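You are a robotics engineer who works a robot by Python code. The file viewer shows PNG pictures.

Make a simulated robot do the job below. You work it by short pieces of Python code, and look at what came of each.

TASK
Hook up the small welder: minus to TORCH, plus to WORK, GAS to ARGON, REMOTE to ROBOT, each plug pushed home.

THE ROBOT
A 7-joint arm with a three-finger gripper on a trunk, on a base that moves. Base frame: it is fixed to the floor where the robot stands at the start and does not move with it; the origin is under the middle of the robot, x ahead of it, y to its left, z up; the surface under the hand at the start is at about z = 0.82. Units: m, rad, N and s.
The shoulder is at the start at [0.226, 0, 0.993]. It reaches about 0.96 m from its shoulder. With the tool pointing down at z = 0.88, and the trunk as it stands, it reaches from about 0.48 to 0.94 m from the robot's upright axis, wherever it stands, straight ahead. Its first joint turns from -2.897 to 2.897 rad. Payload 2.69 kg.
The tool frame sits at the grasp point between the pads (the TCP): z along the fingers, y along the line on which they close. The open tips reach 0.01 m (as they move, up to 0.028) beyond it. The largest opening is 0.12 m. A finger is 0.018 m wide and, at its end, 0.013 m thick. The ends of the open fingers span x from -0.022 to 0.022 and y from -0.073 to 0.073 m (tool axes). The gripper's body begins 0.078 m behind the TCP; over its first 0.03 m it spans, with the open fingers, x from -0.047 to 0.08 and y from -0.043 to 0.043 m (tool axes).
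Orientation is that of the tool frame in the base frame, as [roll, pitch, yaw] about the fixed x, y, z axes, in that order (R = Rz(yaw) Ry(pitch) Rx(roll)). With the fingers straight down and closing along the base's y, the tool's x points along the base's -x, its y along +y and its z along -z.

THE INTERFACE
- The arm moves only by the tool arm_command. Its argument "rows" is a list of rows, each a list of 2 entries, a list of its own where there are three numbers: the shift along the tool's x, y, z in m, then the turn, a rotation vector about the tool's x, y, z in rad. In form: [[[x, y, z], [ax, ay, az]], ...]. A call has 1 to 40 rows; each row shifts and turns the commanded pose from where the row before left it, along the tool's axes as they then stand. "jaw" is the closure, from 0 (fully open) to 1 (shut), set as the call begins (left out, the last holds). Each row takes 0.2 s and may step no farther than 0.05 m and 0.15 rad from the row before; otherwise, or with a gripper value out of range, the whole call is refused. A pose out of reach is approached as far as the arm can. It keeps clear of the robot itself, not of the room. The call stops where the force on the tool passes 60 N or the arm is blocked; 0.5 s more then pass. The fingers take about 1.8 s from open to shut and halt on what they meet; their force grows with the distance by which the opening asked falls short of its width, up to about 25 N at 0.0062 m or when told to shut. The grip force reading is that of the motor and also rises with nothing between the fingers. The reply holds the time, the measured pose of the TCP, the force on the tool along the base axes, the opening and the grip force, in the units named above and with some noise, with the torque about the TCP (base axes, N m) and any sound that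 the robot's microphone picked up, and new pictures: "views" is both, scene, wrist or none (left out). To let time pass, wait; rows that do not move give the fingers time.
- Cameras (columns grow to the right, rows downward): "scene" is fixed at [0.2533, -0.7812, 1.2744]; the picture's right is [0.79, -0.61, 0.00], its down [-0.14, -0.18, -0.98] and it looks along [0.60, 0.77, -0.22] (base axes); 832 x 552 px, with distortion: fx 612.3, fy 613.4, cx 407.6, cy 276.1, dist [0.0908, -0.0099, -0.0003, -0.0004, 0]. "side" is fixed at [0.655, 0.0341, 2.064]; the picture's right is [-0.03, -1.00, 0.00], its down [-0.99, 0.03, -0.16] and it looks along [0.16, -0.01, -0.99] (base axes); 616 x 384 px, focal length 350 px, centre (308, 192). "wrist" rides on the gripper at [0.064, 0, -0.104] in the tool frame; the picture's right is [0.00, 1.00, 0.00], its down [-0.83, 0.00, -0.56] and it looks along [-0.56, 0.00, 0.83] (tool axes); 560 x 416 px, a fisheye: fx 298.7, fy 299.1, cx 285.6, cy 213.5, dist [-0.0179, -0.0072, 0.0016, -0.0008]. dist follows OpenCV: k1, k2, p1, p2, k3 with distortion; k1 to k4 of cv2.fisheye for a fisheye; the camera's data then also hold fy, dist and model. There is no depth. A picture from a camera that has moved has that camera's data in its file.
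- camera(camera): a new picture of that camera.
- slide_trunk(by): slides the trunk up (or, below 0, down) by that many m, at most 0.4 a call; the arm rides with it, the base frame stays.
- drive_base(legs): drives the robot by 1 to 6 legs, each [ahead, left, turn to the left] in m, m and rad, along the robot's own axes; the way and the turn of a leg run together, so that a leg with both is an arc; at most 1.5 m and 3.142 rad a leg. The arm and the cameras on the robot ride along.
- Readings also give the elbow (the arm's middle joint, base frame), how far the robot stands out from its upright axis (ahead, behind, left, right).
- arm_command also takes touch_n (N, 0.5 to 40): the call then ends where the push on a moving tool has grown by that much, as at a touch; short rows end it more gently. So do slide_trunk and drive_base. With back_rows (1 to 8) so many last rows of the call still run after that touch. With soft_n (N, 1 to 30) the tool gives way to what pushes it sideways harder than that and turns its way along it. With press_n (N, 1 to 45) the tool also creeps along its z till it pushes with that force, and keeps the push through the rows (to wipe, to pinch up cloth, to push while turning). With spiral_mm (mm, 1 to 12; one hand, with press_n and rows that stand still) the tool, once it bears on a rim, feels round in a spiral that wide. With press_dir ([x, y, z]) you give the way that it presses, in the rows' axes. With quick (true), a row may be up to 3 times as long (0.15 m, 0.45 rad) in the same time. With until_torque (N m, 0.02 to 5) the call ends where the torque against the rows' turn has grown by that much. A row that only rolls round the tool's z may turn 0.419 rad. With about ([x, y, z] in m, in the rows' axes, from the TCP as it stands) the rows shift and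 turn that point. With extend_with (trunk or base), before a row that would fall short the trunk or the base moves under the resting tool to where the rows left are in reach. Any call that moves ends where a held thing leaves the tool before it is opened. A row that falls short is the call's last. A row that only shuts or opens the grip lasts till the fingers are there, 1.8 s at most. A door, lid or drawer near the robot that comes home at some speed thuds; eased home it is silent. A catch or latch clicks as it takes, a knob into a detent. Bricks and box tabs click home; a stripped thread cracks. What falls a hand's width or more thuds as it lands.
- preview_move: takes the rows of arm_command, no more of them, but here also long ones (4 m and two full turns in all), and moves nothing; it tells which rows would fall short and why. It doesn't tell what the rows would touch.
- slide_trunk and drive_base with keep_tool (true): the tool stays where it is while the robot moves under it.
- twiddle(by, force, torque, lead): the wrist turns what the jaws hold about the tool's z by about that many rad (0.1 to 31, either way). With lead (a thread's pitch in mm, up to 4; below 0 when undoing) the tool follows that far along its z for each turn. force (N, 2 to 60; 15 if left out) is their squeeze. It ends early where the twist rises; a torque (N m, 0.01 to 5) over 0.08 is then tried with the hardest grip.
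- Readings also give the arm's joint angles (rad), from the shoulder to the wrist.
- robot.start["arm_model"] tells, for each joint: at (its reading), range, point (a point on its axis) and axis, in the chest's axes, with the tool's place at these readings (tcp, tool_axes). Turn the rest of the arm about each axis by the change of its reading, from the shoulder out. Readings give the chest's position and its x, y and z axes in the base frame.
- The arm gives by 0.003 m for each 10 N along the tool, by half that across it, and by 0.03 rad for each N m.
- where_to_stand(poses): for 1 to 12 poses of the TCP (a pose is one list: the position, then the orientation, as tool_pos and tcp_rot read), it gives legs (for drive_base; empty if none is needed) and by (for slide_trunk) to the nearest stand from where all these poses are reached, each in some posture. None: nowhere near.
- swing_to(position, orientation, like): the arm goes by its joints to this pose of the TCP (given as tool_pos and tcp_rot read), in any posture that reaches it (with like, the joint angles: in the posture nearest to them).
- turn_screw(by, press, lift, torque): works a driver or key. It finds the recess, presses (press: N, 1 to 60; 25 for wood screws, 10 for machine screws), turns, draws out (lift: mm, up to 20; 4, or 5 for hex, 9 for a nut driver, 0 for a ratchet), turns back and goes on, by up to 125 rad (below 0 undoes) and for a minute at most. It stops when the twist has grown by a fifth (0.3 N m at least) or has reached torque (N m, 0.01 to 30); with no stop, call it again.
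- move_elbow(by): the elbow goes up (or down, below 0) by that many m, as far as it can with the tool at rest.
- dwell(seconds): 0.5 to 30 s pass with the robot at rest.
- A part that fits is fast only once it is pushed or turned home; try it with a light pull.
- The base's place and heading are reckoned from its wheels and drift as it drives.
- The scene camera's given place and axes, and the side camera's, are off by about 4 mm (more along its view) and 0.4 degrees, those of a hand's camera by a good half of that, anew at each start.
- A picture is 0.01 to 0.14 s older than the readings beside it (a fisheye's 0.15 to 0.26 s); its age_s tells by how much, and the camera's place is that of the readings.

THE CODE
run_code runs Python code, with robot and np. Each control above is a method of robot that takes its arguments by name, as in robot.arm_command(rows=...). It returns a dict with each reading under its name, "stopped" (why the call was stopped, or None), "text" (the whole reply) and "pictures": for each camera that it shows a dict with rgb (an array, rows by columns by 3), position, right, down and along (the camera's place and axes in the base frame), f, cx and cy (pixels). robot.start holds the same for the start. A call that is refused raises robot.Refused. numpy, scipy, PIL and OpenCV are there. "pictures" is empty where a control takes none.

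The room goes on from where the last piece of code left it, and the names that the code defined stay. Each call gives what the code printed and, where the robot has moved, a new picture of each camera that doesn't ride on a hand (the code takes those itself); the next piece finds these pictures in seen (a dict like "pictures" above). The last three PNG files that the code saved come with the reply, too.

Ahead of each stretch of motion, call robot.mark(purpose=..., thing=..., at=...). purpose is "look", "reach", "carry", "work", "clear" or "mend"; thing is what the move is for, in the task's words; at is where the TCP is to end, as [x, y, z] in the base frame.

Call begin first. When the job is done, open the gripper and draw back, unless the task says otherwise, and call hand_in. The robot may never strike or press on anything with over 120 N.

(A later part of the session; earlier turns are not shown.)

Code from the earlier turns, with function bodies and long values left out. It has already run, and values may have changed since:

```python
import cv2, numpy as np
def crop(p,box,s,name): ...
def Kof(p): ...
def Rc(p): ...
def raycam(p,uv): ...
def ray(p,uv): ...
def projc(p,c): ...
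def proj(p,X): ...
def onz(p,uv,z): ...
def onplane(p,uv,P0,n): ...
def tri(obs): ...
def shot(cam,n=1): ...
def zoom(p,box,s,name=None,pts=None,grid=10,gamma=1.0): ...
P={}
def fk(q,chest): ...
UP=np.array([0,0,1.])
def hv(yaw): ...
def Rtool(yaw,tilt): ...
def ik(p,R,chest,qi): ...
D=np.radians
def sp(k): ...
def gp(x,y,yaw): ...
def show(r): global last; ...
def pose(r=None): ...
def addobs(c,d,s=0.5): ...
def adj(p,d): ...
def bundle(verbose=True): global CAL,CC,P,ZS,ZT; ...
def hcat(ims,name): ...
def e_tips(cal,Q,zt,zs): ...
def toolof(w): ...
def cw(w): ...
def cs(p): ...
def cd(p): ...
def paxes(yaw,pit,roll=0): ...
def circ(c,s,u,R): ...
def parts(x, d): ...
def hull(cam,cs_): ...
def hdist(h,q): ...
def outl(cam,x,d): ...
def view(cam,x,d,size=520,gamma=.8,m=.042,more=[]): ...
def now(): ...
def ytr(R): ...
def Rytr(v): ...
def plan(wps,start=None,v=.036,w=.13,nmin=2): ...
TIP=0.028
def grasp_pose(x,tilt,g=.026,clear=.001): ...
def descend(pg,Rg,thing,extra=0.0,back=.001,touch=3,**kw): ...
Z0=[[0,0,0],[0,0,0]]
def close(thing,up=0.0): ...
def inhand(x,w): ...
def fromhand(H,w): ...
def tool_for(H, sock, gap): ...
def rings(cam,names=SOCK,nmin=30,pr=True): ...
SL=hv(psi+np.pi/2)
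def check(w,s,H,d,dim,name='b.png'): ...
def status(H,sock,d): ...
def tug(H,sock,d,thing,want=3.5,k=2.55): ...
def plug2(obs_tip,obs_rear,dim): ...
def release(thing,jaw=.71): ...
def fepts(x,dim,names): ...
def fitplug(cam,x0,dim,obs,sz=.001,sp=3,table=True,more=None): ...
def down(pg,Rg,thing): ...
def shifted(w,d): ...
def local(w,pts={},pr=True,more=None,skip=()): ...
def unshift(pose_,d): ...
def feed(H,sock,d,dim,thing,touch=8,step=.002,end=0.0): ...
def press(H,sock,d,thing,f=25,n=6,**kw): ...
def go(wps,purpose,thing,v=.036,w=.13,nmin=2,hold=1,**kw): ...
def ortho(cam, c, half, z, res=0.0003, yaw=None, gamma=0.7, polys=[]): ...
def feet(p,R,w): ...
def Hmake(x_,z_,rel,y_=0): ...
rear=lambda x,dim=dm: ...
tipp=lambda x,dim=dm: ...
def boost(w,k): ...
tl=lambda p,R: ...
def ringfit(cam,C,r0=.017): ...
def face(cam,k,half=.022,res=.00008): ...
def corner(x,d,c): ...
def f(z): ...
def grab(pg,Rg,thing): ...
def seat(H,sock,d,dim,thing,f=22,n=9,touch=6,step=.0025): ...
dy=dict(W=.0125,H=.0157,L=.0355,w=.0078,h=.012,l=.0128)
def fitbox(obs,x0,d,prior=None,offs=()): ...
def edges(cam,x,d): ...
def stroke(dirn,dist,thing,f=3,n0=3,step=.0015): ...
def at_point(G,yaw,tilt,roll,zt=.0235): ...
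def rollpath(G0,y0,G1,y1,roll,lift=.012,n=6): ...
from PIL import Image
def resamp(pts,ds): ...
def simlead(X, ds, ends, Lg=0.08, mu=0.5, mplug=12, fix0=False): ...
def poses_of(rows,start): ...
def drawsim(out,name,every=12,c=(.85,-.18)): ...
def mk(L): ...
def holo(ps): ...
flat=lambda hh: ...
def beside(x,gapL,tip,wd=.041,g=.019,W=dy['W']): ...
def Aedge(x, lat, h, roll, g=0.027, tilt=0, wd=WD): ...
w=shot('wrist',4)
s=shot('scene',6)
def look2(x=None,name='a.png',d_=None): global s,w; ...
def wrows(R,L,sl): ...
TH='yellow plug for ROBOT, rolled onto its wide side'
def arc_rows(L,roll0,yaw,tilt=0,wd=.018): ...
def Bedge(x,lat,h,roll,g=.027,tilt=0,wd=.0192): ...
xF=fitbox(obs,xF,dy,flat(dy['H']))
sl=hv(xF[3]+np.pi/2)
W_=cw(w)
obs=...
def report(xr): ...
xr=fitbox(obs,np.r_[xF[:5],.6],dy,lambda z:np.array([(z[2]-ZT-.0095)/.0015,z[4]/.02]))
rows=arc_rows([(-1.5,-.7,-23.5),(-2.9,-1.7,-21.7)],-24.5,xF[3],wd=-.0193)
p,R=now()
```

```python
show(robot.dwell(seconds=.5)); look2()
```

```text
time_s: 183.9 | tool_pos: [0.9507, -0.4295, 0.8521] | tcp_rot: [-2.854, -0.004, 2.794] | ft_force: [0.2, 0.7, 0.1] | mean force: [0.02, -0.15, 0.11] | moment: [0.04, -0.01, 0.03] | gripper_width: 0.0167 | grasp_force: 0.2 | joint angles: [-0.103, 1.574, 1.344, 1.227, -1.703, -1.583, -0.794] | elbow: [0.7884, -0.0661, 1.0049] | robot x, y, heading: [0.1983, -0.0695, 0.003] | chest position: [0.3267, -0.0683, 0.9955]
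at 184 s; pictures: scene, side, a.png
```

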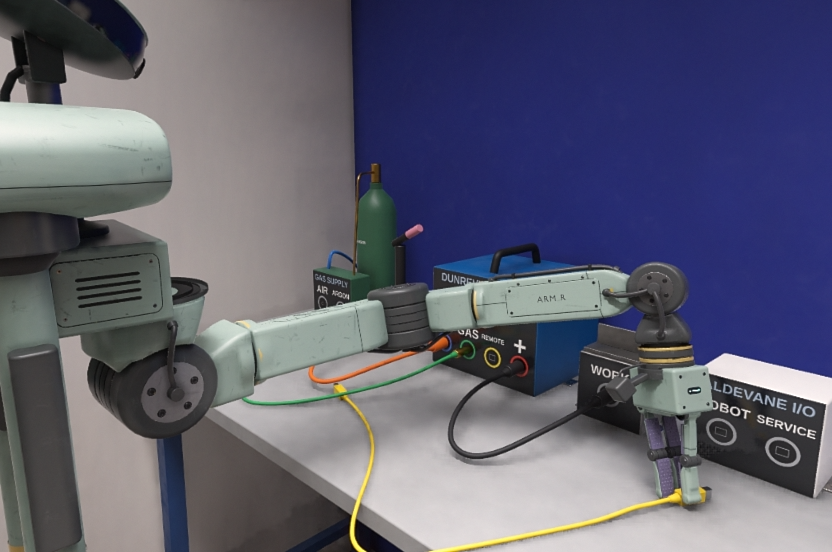

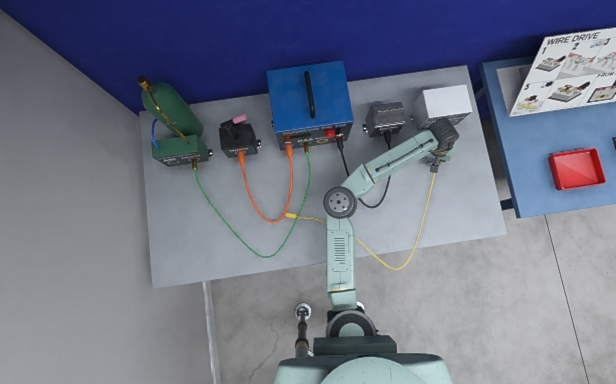

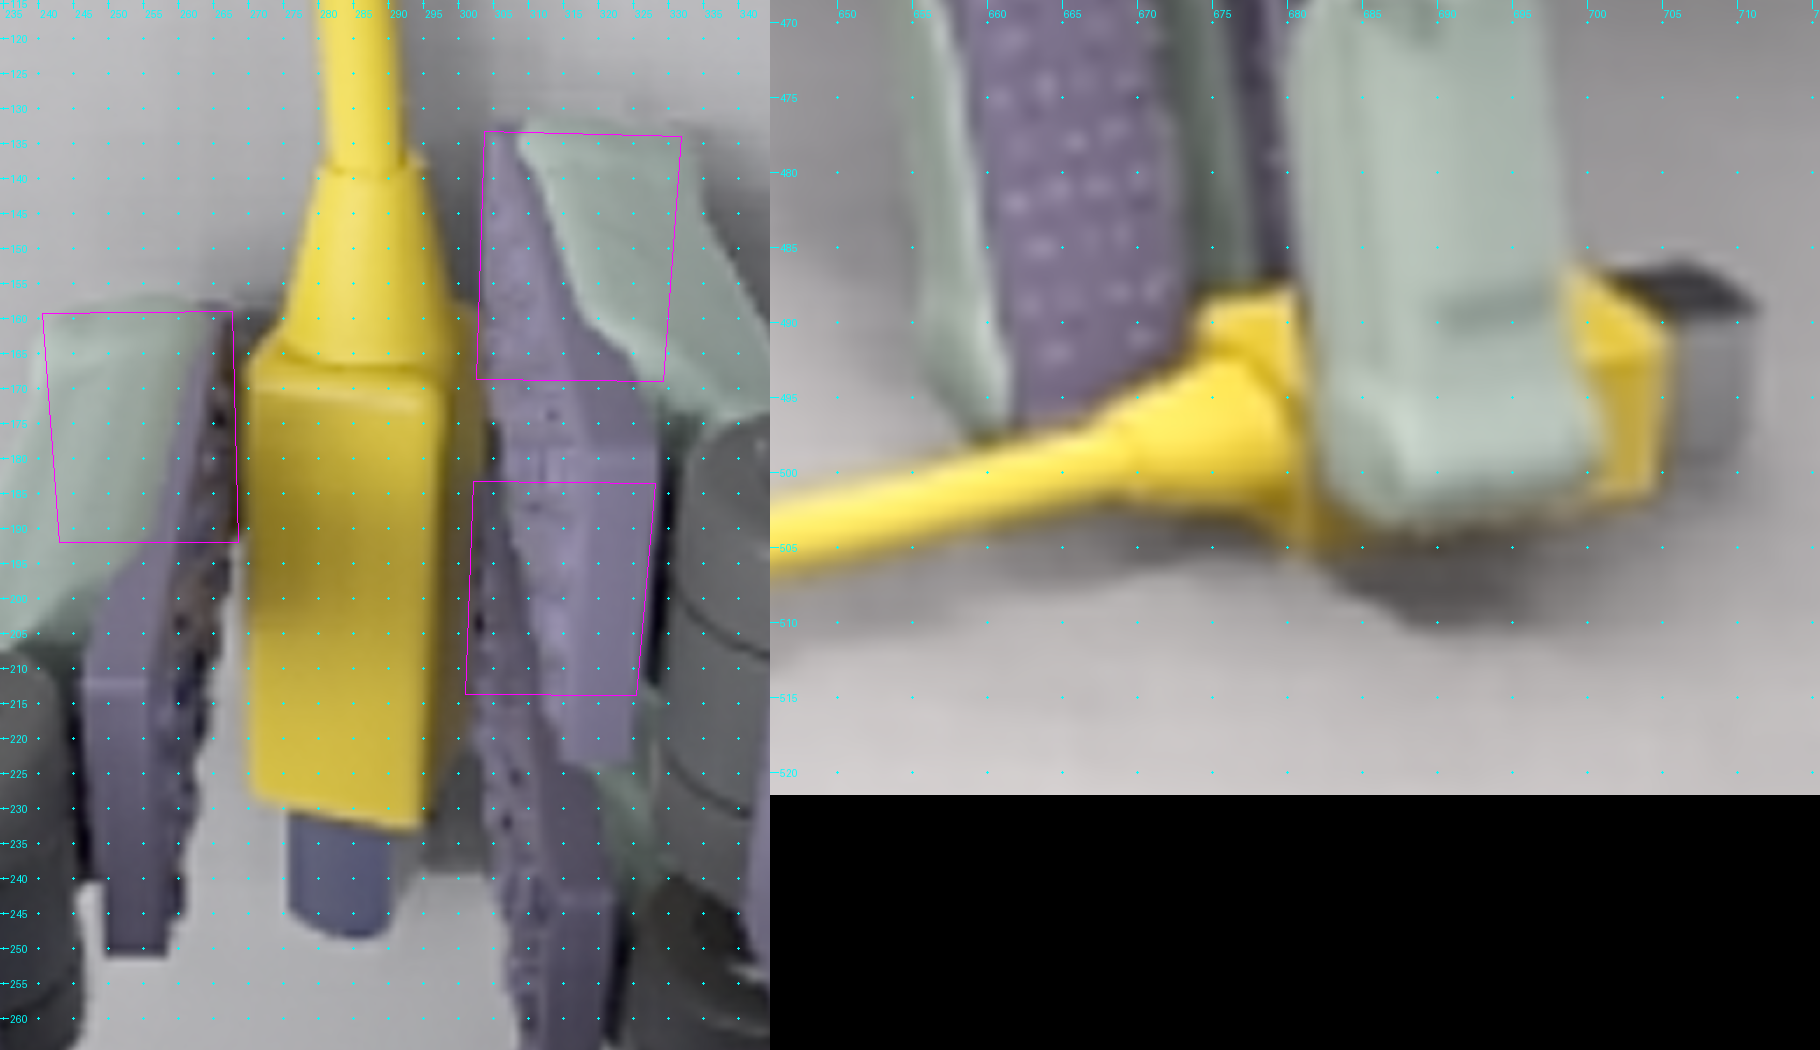

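```python
W_=cw(w)
obs=[(W_,('b',0,-1,1),(270.3,228.8),.7),(W_,('b',1,-1,1),(269.5,169),1),(W_,('b',0,1,1),(295,233.5),.7),(W_,('b',1,1,1),(298.3,172.3),1),(W_,('n',1,-1,1),(275.7,246),1),(W_,('n',1,1,1),(290,249),1)]
xF=fitbox(obs,xF,dy,flat(dy['H'])); sl=hv(xF[3]+np.pi/2)
p,R=now(); p1,R1=Bedge(xF,-.0022,.0190,D(-25)); print(R.T@(p1-p))
pm=p+R@np.array([0,0,.7*(R.T@(p1-p))[2]])
go([(pm,Rytr((ytr(R)+ytr(R1))/2)),(p1,R1)],'mend',TH,v=.007,w=.06,jaw=1-.0194/.12,hold=2)
look2()
```

```text
fit [ 0.9741 -0.4462  0.8266] [-21.43  -0.83  -0.12] res [ 0.7  0.7  1.3 -2.1 -1.3  0.8 -0.7 -1.2  0.3  0.7 -0.3  0.7 -1.5 -1.5 -0.2]
[-0.0007  0.0095 -0.0109]
time_s: 185.4 | tool_pos: [0.9568, -0.4203, 0.8601] | tcp_rot: [-2.702, 0.0, 2.766] | ft_force: [-1.2, -0.2, 0.1] | mean force: [0.46, -0.02, 0.32] | moment: [-0.02, -0.01, -0.01] | gripper_width: 0.0196 | grasp_force: 0.1 | joint angles: [-0.168, 1.515, 1.272, 1.241, -1.756, -1.553, -0.712] | elbow: [0.7888, -0.0438, 0.9862] | joints allow a turn about the tool's z of: [3.665, -2.269] | robot x, y, heading: [0.1983, -0.0695, 0.003] | chest position: [0.3268, -0.0682, 0.9955]
7 rows; now [ 0.9555 -0.4205  0.8604] [-21.47   0.03 -25.11] err mm [-0.1 -1.2 -0.1] deg [-0.03  0.03 -0.11]
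at 185 s; pictures: scene, side, a.png
```

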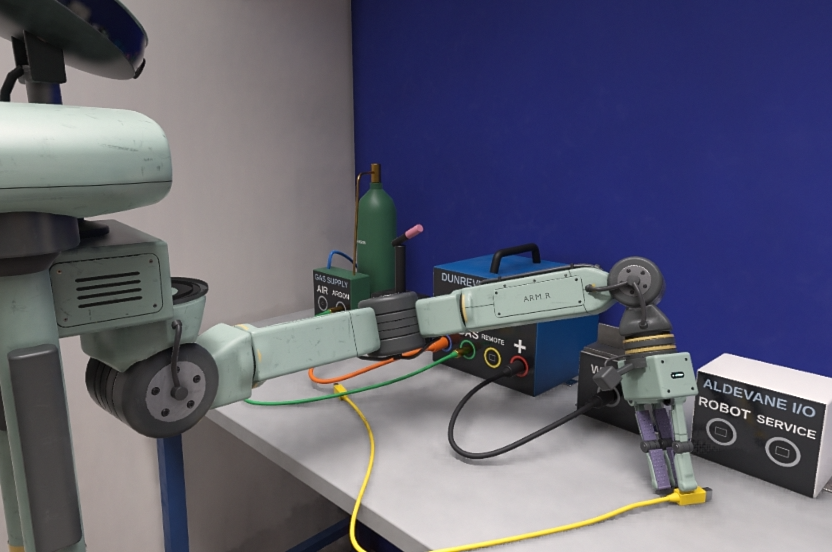

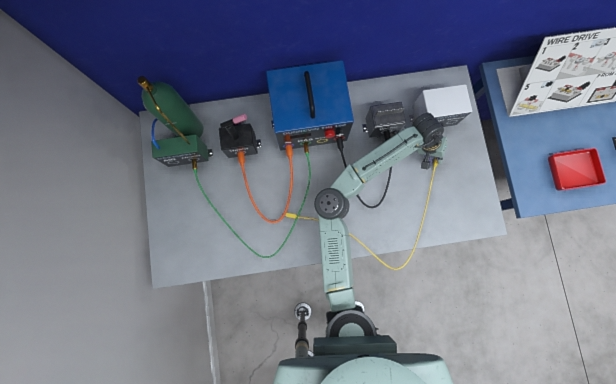

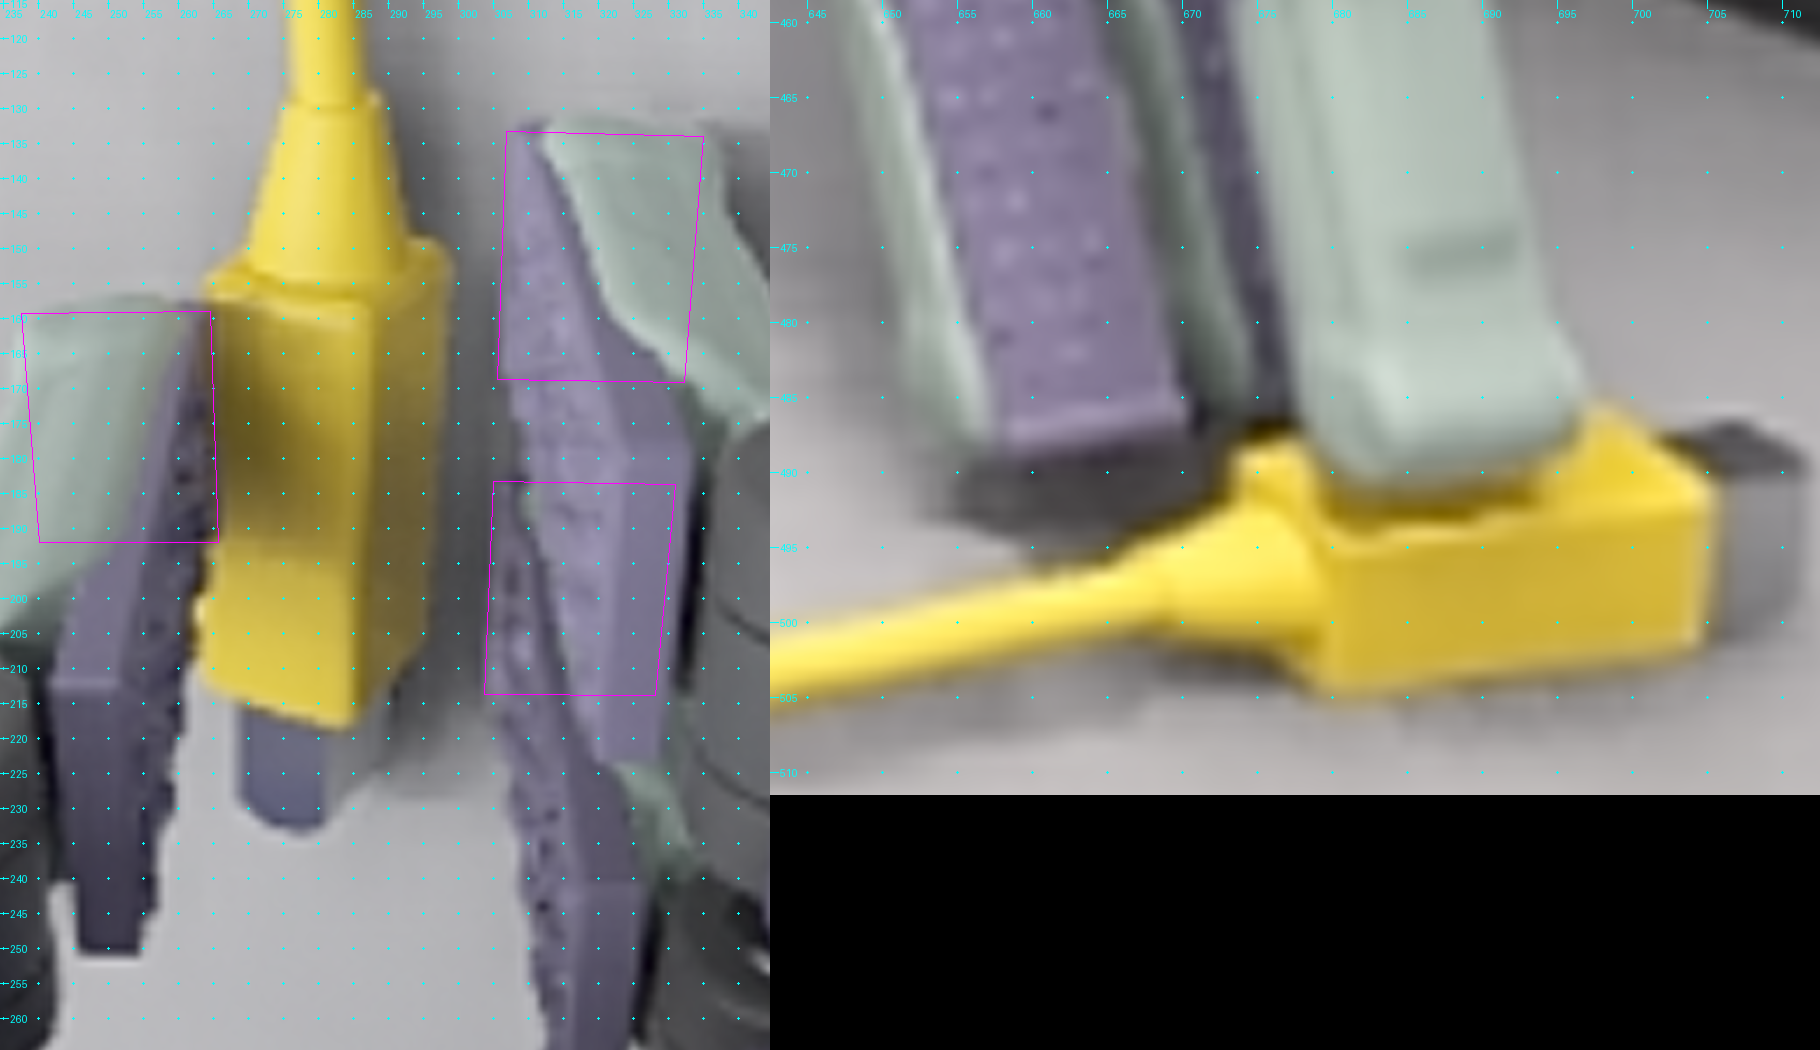

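```python
p,R=now(); xF[3]=ytr(R)[0]-D(2); sl=hv(xF[3]+np.pi/2); z0=last['tool_pos'][2]
robot.mark(purpose='work',thing=TH,at=(p-UP*.005-sl*.012).tolist())
rows=wrows(R,[(1.2,-1.6)]+[(0,-.8)]*7,sl); rows[0][1]=(R.T@UP*D(-2)).tolist()
r=show(robot.arm_command(rows=rows,touch_n=2.5,about=[0,-.0096,TIP])); print('dz',r['tool_pos'][2]-z0)
wa=shot('wrist',2)
if r['stopped'] and -.0055<r['tool_pos'][2]-z0<-.002:
    L=[(0,-1.4,-25.1),(-.6,-1.4,-25.1),(-3,-1.3,-25.1),(-5.4,-1.3,-25.1),(-7.6,-1.6,-25.1),(-9.6,-2.2,-25.1),(-11.1,-2.9,-24.3),(-12.6,-3.95,-22.7)]
    show(robot.arm_command(rows=arc_rows(L,-25.1,xF[3],wd=-.0196)+[Z0]*2))
look2()
```

```text
time_s: 187.4 | tool_pos: [0.9556, -0.4185, 0.8573] | tcp_rot: [-2.703, 0.0, 2.731] | ft_force: [0.3, -0.1, 0.3] | moment: [-0.01, 0.01, -0.02] | gripper_width: 0.0196 | grasp_force: 0.0 | joint angles: [-0.162, 1.506, 1.269, 1.225, -1.756, -1.566, -0.667] | elbow: [0.7874, -0.0451, 0.9825] | joints allow a turn about the tool's z of: [3.665, -2.793] | robot x, y, heading: [0.1983, -0.0695, 0.003] | chest position: [0.3267, -0.0682, 0.9955] | stopped in row 7: the force on the tool changed by as much as was asked; the commanded pose now lies on the row's line, as far along as the tool got
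dz -0.0028000000000000247
time_s: 189.4 | tool_pos: [0.951, -0.4311, 0.8528] | tcp_rot: [-2.744, -0.002, 2.725] | ft_force: [-0.6, 0.1, -0.2] | mean force: [0.08, -0.74, 1.36] | moment: [0.0, -0.02, 0.01] | gripper_width: 0.0196 | grasp_force: 0.5 | joint angles: [-0.126, 1.52, 1.285, 1.216, -1.733, -1.573, -0.691] | elbow: [0.787, -0.0568, 0.9871] | joints allow a turn about the tool's z of: [3.665, -2.269] | robot x, y, heading: [0.1984, -0.0695, 0.003] | chest position: [0.3268, -0.0681, 0.9954]
at 190 s; pictures: scene, side, a.png
```

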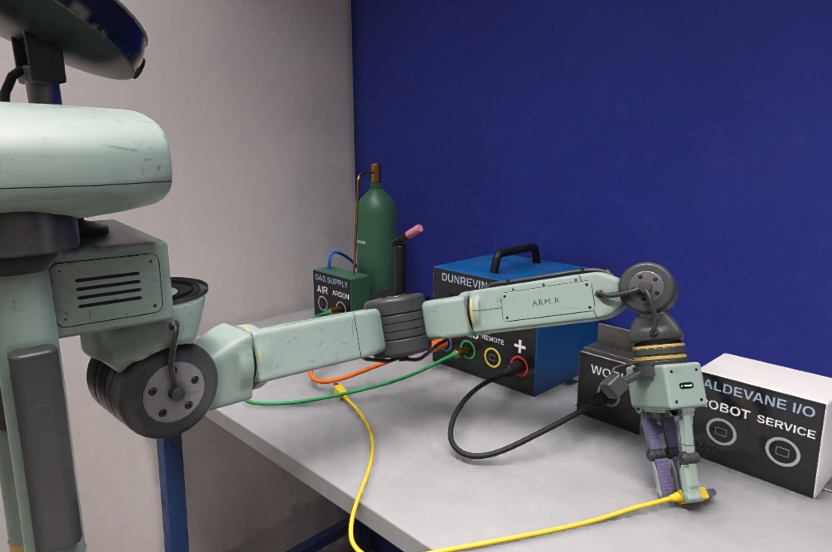

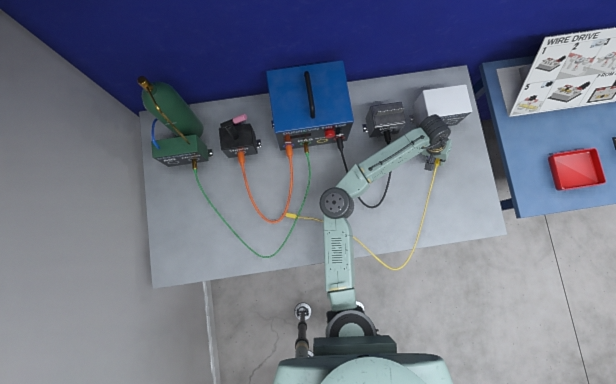

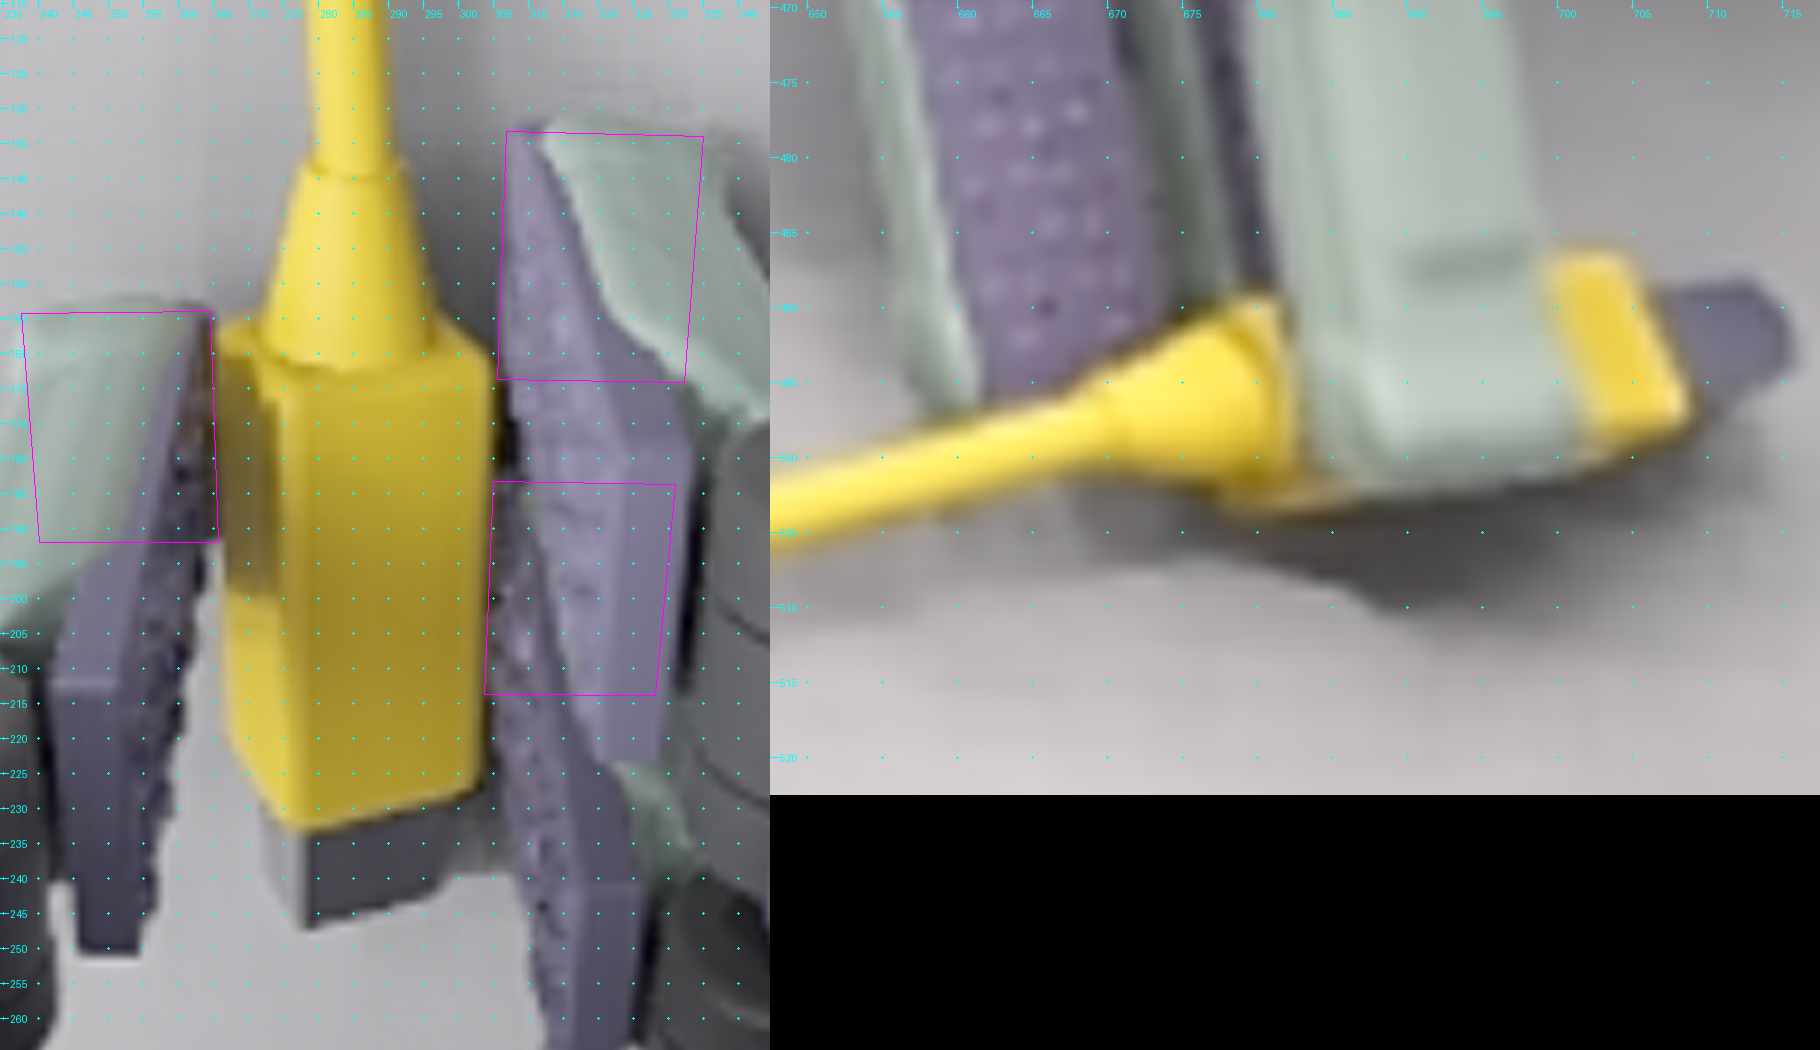

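```python
p,R=now(); robot.mark(purpose='reach',thing='yellow plug for ROBOT',at=(p-UP*.002-sl*.003).tolist())
show(robot.arm_command(rows=arc_rows([(-.6,-1.0,-20.8),(-1.2,-2.1,-18.7)],-22.7,xF[3],wd=-.0196)))
show(robot.arm_command(rows=[Z0]*2,jaw=1.0))
look2()
```

```text
time_s: 190.3 | tool_pos: [0.95, -0.4329, 0.8528] | tcp_rot: [-2.821, -0.002, 2.735] | ft_force: [0.4, -0.7, 0.9] | moment: [-0.02, 0.01, 0.0] | gripper_width: 0.0196 | grasp_force: 0.0 | joint angles: [-0.096, 1.55, 1.311, 1.208, -1.703, -1.597, -0.721] | elbow: [0.789, -0.0705, 0.9965] | joints allow a turn about the tool's z of: [3.665, -2.269] | robot x, y, heading: [0.1984, -0.0695, 0.003] | chest position: [0.3267, -0.0684, 0.9955]
time_s: 191.5 | tool_pos: [0.95, -0.4327, 0.8531] | tcp_rot: [-2.821, -0.002, 2.735] | ft_force: [0.7, 1.1, -0.5] | mean force: [-0.17, -0.34, 0.25] | moment: [0.0, 0.0, 0.0] | gripper_width: 0.0162 | grasp_force: 25.3 | joint angles: [-0.096, 1.55, 1.311, 1.208, -1.703, -1.597, -0.721] | elbow: [0.789, -0.0705, 0.9965] | joints allow a turn about the tool's z of: [3.665, -2.269] | robot x, y, heading: [0.1983, -0.0695, 0.003] | chest position: [0.3268, -0.0683, 0.9955]
at 192 s; pictures: scene, side, a.png
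```

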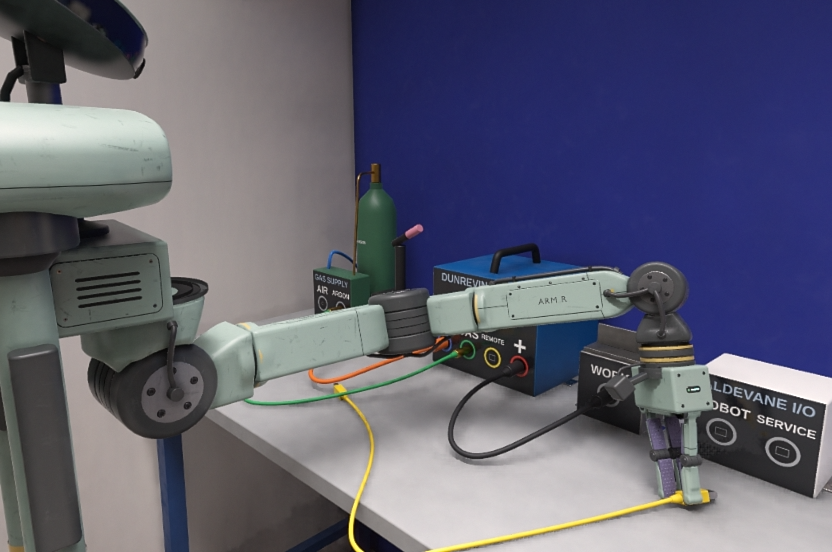

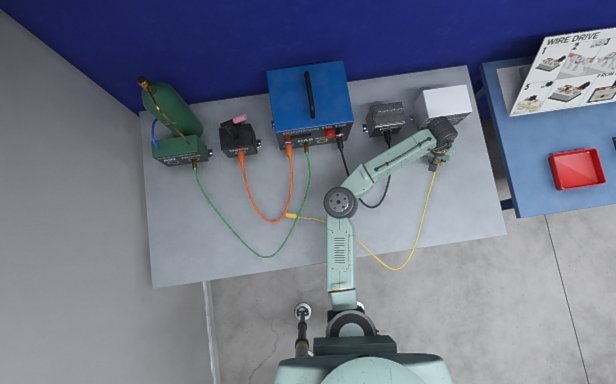

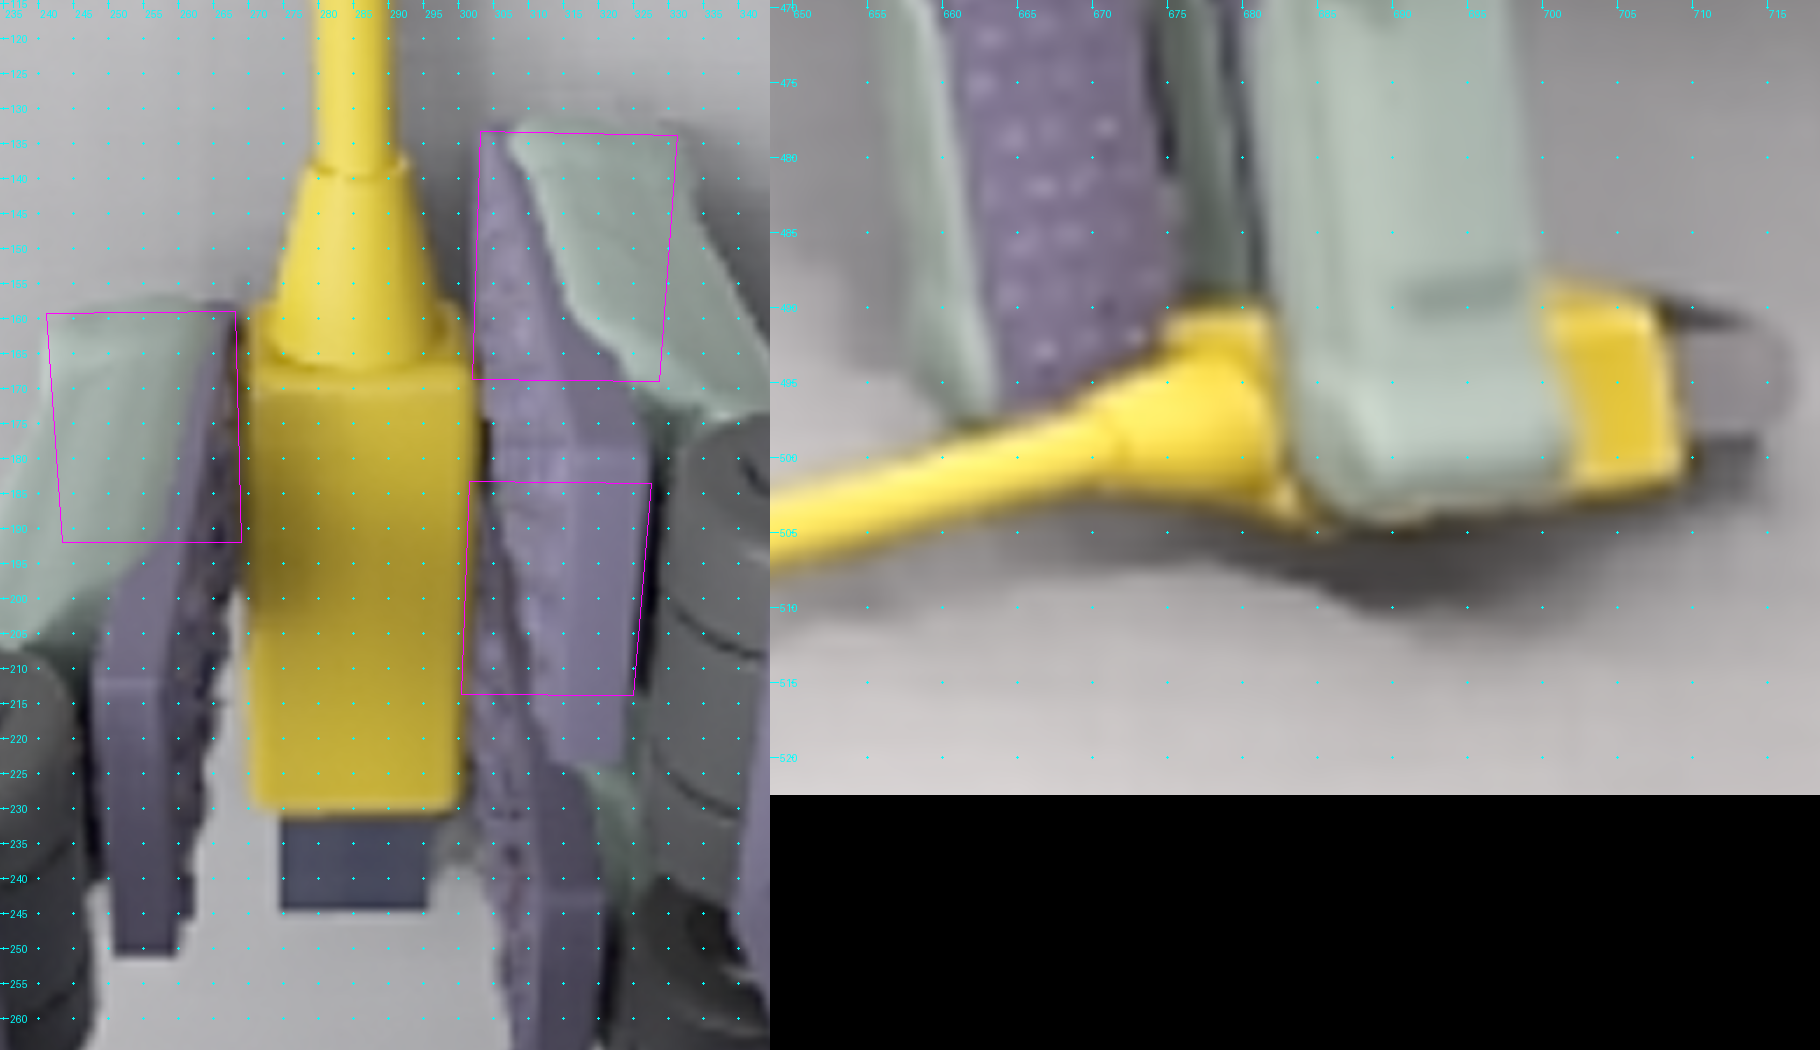

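```python
dr={'W':.016,'H':.0125,'L':.0355,'w':.012,'h':.0078,'l':.0128}
W_=cw(w); S_=cs(s)
wobs=[(('b',0,-1,1),(270.2,231.2),.5),(('b',0,1,1),(301,231),.5),(('b',1,-1,1),(268,169),1.5),(('b',1,1,1),(303,169),1.5),(('n',1,-1,1),(274.4,244.6),.4),(('n',1,1,1),(295.8,244.6),.4)]
obs=[(W_,)+o for o in wobs]+[(S_,('b',0,-1,1),(707.7,490.5),1.5),(S_,('b',0,-1,-1),(710,501.7),1.5),(S_,('b',1,1,1),(674.3,490.3),1.5),(S_,('b',1,-1,-1),(684,505.3),1.5)]
p,R=toolof(w); x=fitbox(obs,np.r_[p+R@[-.028,0,.026],ytr(R)[0],0,ytr(R)[2]],dr); Hf=inhand(x,w); print(Hf)
H=Hmake(Hf[0][0],Hf[0][2],0)
p1,R1=tool_for(H,P['robot'],dr['l']+.016); pm=p+(p1-p)*.3; pm[2]=p[2]+.028
wF=[(pm,Rytr([D(-10),0,D(-8)])),(p1,R1)]; print(p1); print(robot.preview_move(rows=plan(wF+[tool_for(H,P['robot'],-.012)],v=.02,w=.1))['text'])
```

```text
fit [ 0.9724 -0.4532  0.8267] [-24.77  -4.18 -20.05] res [-0.4 -1.3 -0.4 -1.6  0.   1.2  0.4  1.  -0.1  1.2  0.6  0.6  0.2  1.1 -0.6  0.8 -0.4  0.  -0.5 -0.9]
(array([-0.0276,  0.    ,  0.0277]), array([[-0.997 ,  0.0003, -0.0777],
       [-0.0017,  0.9997,  0.0261],
       [ 0.0777,  0.0261, -0.9966]]))
[ 1.0199 -0.4252  0.8961]
would fall short: row 10, 11 (row 10: the arm is stretched; short by 0.01 m and 0.0 rad; no clear posture reaches the last pose from here; it does with the base 0.1 m ahead and 0.0 to the left; it does with the tool turned by [-0.524, -0.052, 0.0] rad about the base axes; with extend_with the robot looks for a place from which the rows are in reach)
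at 192 s; pictures: scene, side
```

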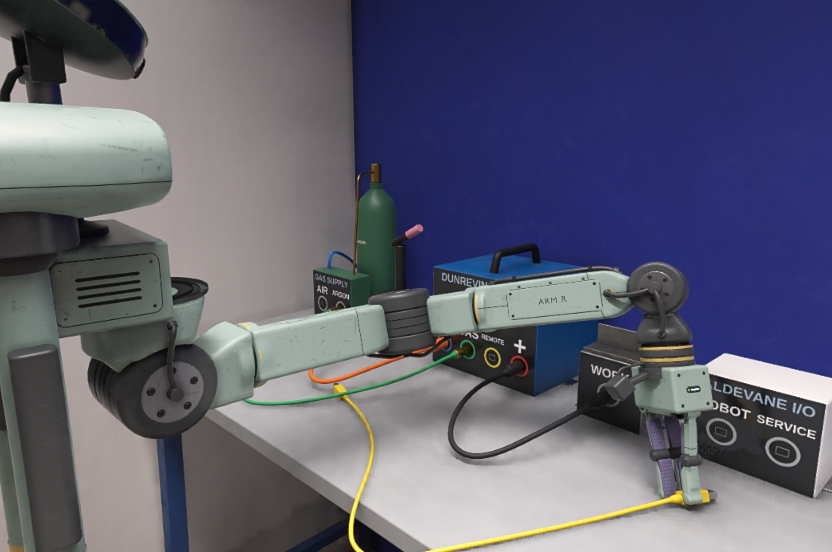

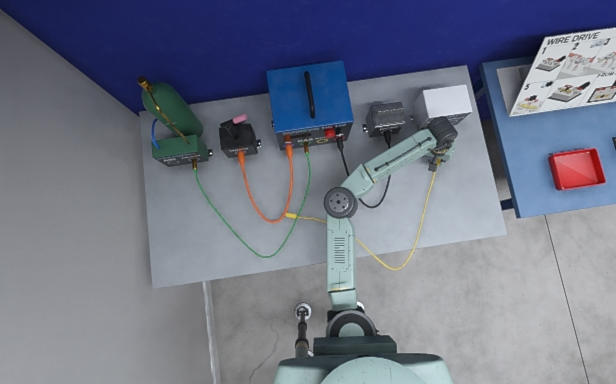

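```python
print([l for l in last['text'].split('\n') if l.startswith(('stands','trunk'))])
H=Hmake(-.0276,.027,D(2))
p1,R1=tool_for(H,P['robot'],dr['l']+.022); p,R=now(); pm=p+(p1-p)*.25; pm[2]=p[2]+.026
go([(pm,Rytr([D(-11),0,D(-9)])),(p1,R1)],'carry','yellow plug to ROBOT',v=.02,w=.11,hold=0)
show(robot.drive_base(legs=[[.025,-.11,0]],keep_tool=True))
w=shot('wrist',5); s=shot('scene',6)
Image.fromarray(w['rgb']).resize((1120,832),Image.LANCZOS).save('w.png')
d=local(w); x=check(w,s,H,d,dr)
```

```text
['trunk travel left (down, up): [-0.572, 0.041]', 'stands out: [0.833, 0.306, 0.306, 0.393]']
time_s: 193.6 | tool_pos: [1.0128, -0.4246, 0.8934] | tcp_rot: [-3.14, 0.039, -3.028] | ft_force: [-0.1, 0.7, 0.2] | moment: [-0.01, 0.04, -0.01] | gripper_width: 0.0162 | grasp_force: 24.8 | joint angles: [0.15, 1.737, 1.463, 0.794, -1.581, -1.744, -1.065] | elbow: [0.7704, -0.1578, 1.0605] | joints allow a turn about the tool's z of: [4.014, -1.92] | robot x, y, heading: [0.1983, -0.0695, 0.003] | chest position: [0.3268, -0.0682, 0.9954]
8 rows; now [ 1.0128 -0.4253  0.895 ] [ 6.56  2.31 -0.12] err mm [-0.3  0.8  0.7] deg [-0.21  0.31 -0.12]
time_s: 196.6 | tool_pos: [1.0133, -0.4237, 0.8936] | tcp_rot: [-3.138, 0.028, -3.028] | ft_force: [0.5, 0.9, -0.4] | moment: [-0.01, -0.03, -0.01] | gripper_width: 0.0162 | grasp_force: 25.2 | joint angles: [-0.227, 1.719, 1.407, 1.272, -1.641, -1.756, -1.176] | elbow: [0.8069, -0.13, 1.0558] | robot x, y, heading: [0.2267, -0.1772, -0.0] | chest position: [0.3515, -0.1786, 0.9957]
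local shift ahead,left,up mm [-0.2  -0.29  1.03] rot deg [-0.01 -0.02  0.2 ] [('work', 46, [0.2, 0.3], np.float64(17.22)), ('robot', 53, [-0.0, -0.0], np.float64(17.1)), ('service', 53, [-0.0, 0.1], np.float64(17.24))] []
at 197 s; pictures: scene, side, w.png, b.png
```

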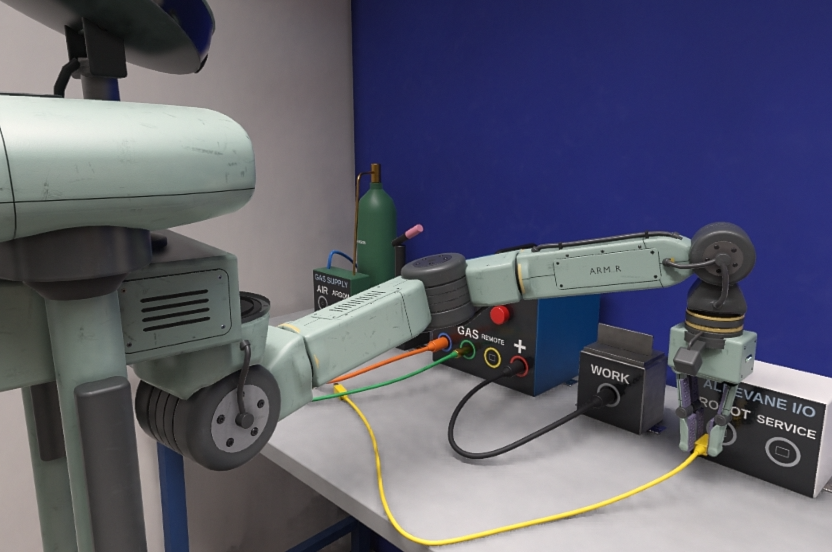

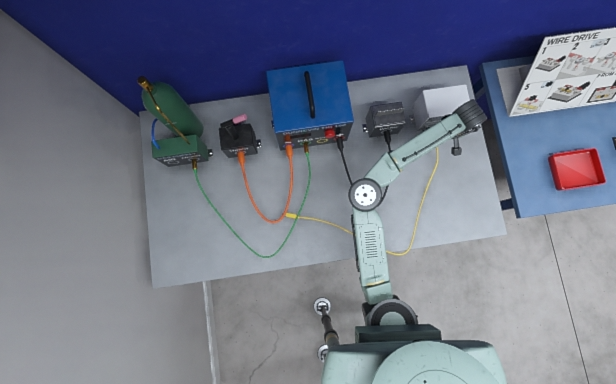

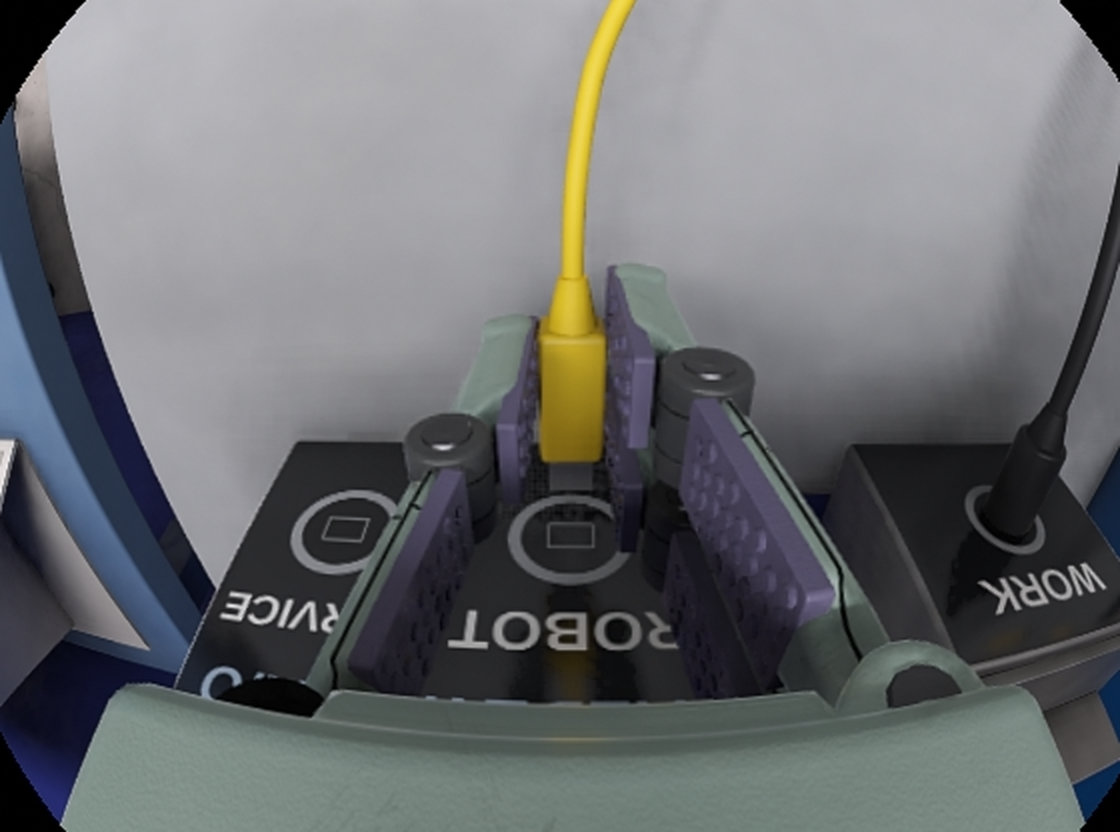

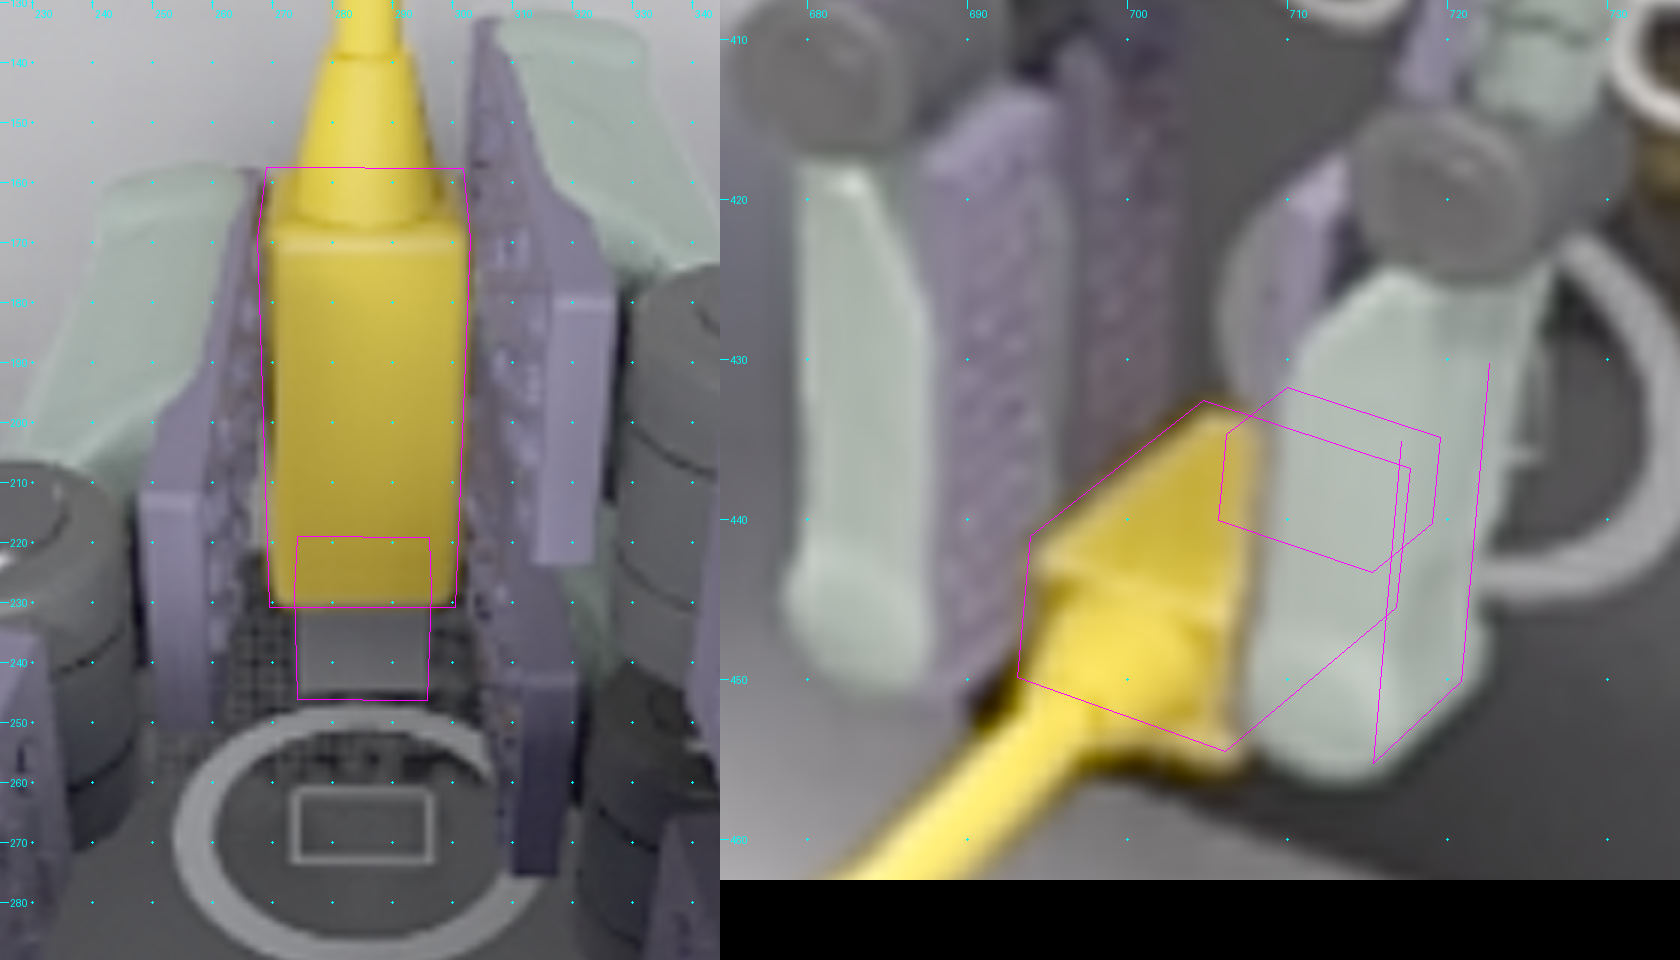

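```python
s=shot('scene',12); S_=cs(s); ww=shifted(w,d); W_=cw(ww)
ring=lambda k,r:circ(P[k],SL,UP,r)
sock=lambda k:np.array([P[k]+SL*i*.00625+UP*j*.00425 for i,j in((1,1),(1,-1),(-1,-1),(-1,1),(1,1))])
H=Hmake(-.0274,.0268,D(0)); x=fromhand(H,ww)
hcat([zoom(w,(250,150,320,295),7,None,gamma=.6,grid=5,pts=edges(W_,x,dr)+[proj(W_,sock('robot'))]),zoom(s,(685,415,745,465),20,None,gamma=.8,grid=5,pts=edges(S_,x,dr)[:6]+[proj(S_,ring('robot',.017)),proj(S_,sock('robot'))])],'a.png')
zoom(s,(755,428,810,475),16,'b.png',gamma=.8,grid=5,pts=[proj(S_,ring('service',.017)),proj(S_,sock('service'))])
print(ringfit(S_,P['service'],.017),P['service'])
```

```text
Traceback (most recent call last):
  File "code105", line 5, in <module>
    hcat([zoom(w,(250,150,320,295),7,None,gamma=.6,grid=5,pts=edges(W_,x,dr)+[proj(W_,sock('robot'))]),zoom(s,(685,415,745,465),20,None,gamma=.8,grid=5,pts=edges(S_,x,dr)[:6]+[proj(S_,ring('robot',.017)),proj(S_,sock('robot'))])],'a.png')
                                                                                                                                                                                        ~~~~^^^^^^^^^^^^^^
  File "code105", line 2, in <lambda>
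    ring=lambda k,r:circ(P[k],SL,UP,r)
                    ~~~~^^^^^^^^^^^^^^
  File "code10", line 24, in circ
    def circ(c,s,u,R): return c+R*(np.outer(np.cos(TH),s)+np.outer(np.sin(TH),u))
                                            ~~~~~~^^^^
TypeError: ufunc 'cos' not supported for the input types, and the inputs could not be safely coerced to any supported types according to the casting rule ''safe''
at 197 s; pictures: none, as the robot has not moved
```

```python
TH=np.linspace(0,2*np.pi,49)
import types
def gl(co): 
    o=set(co.co_names)
    for c in co.co_consts:
        if isinstance(c,types.CodeType): o|=gl(c)
    return o
used=set()
for f in ['local','ringfit','cw','cs','cd','proj','onz','tri','check','status','feed','press','tug','seat','hull','circ','parts','fk','ik','plan','go','toolof','Rc','release','grab','down','close','view']:
    used|={n for n in gl(globals()[f].__code__) if n in globals() and not callable(globals()[n]) and not isinstance(globals()[n],types.ModuleType)}
print({n:(str(globals()[n])[:50]) for n in used})
hcat([zoom(w,(250,150,320,295),7,None,gamma=.6,grid=5,pts=edges(W_,x,dr)+[proj(W_,sock('robot'))]),zoom(s,(685,415,745,465),20,None,gamma=.8,grid=5,pts=edges(S_,x,dr)[:6]+[proj(S_,ring('robot',.017)),proj(S_,sock('robot'))])],'a.png')
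zoom(s,(755,428,810,475),16,'b.png',gamma=.8,grid=5,pts=[proj(S_,ring('service',.017)),proj(S_,sock('service'))])
print(ringfit(S_,P['service'],.017),P['service'])
```

```text
{'last': "{'stopped': None, 'text': 'time_s: 196.6\\ntool_pos", 'P': "{'W_bl': array([1.0128, 0.1251, 0.8202]), 'W_br': ", 'q0': '[-1.6247  1.861   1.2704  1.3538 -1.8052 -1.9153  ', 'SOCK': "['minus', 'gas', 'remote', 'plus', 'work', 'robot'", 'Z0': '[[0, 0, 0], [0, 0, 0]]', 'robot': '<__main__.Robot object at 0x7fc1895bc980>', 'tC': '[ 0.0637  0.     -0.1038]', 'UP': '[0. 0. 1.]', 'CAL': "{'sc': array([ 0.0001,  0.0063, -0.0079, -0.0018, ", 'SL': '[-0.1179  0.993   0.    ]', 'TH': '[0.     0.1309 0.2618 0.3927 0.5236 0.6545 0.7854 ', 'QR': '[[-2.8623  2.8623]\n [-1.1519  2.1642]\n [-2.5656  2', 'psi': '0.11819409141851586', 'T': '[0.6823 0.2683 0.8257]', 'x': '[ 1.0419 -0.4225  0.8691  0.1175  0.029  -0.0045]', 'AM': "{'at': [-1.62473, 1.86104, 1.27043, 1.35385, -1.80", 'A': '[0.993  0.1179 0.    ]', 'TIP': '0.028', 'RC': '[[ 0.0036 -0.8316 -0.5553]\n [ 1.      0.0027  0.00', 'LOG': "[{'stopped': None, 'text': 'time_s: 1.9\\ntool_pos:"}
(array([ 1.0847, -0.4901,  0.8683]), np.float64(0.017110141640447548), 72, 0.03769127086352691) [ 1.0847 -0.4901  0.8683]
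at 197 s; pictures: a.png, b.png
```

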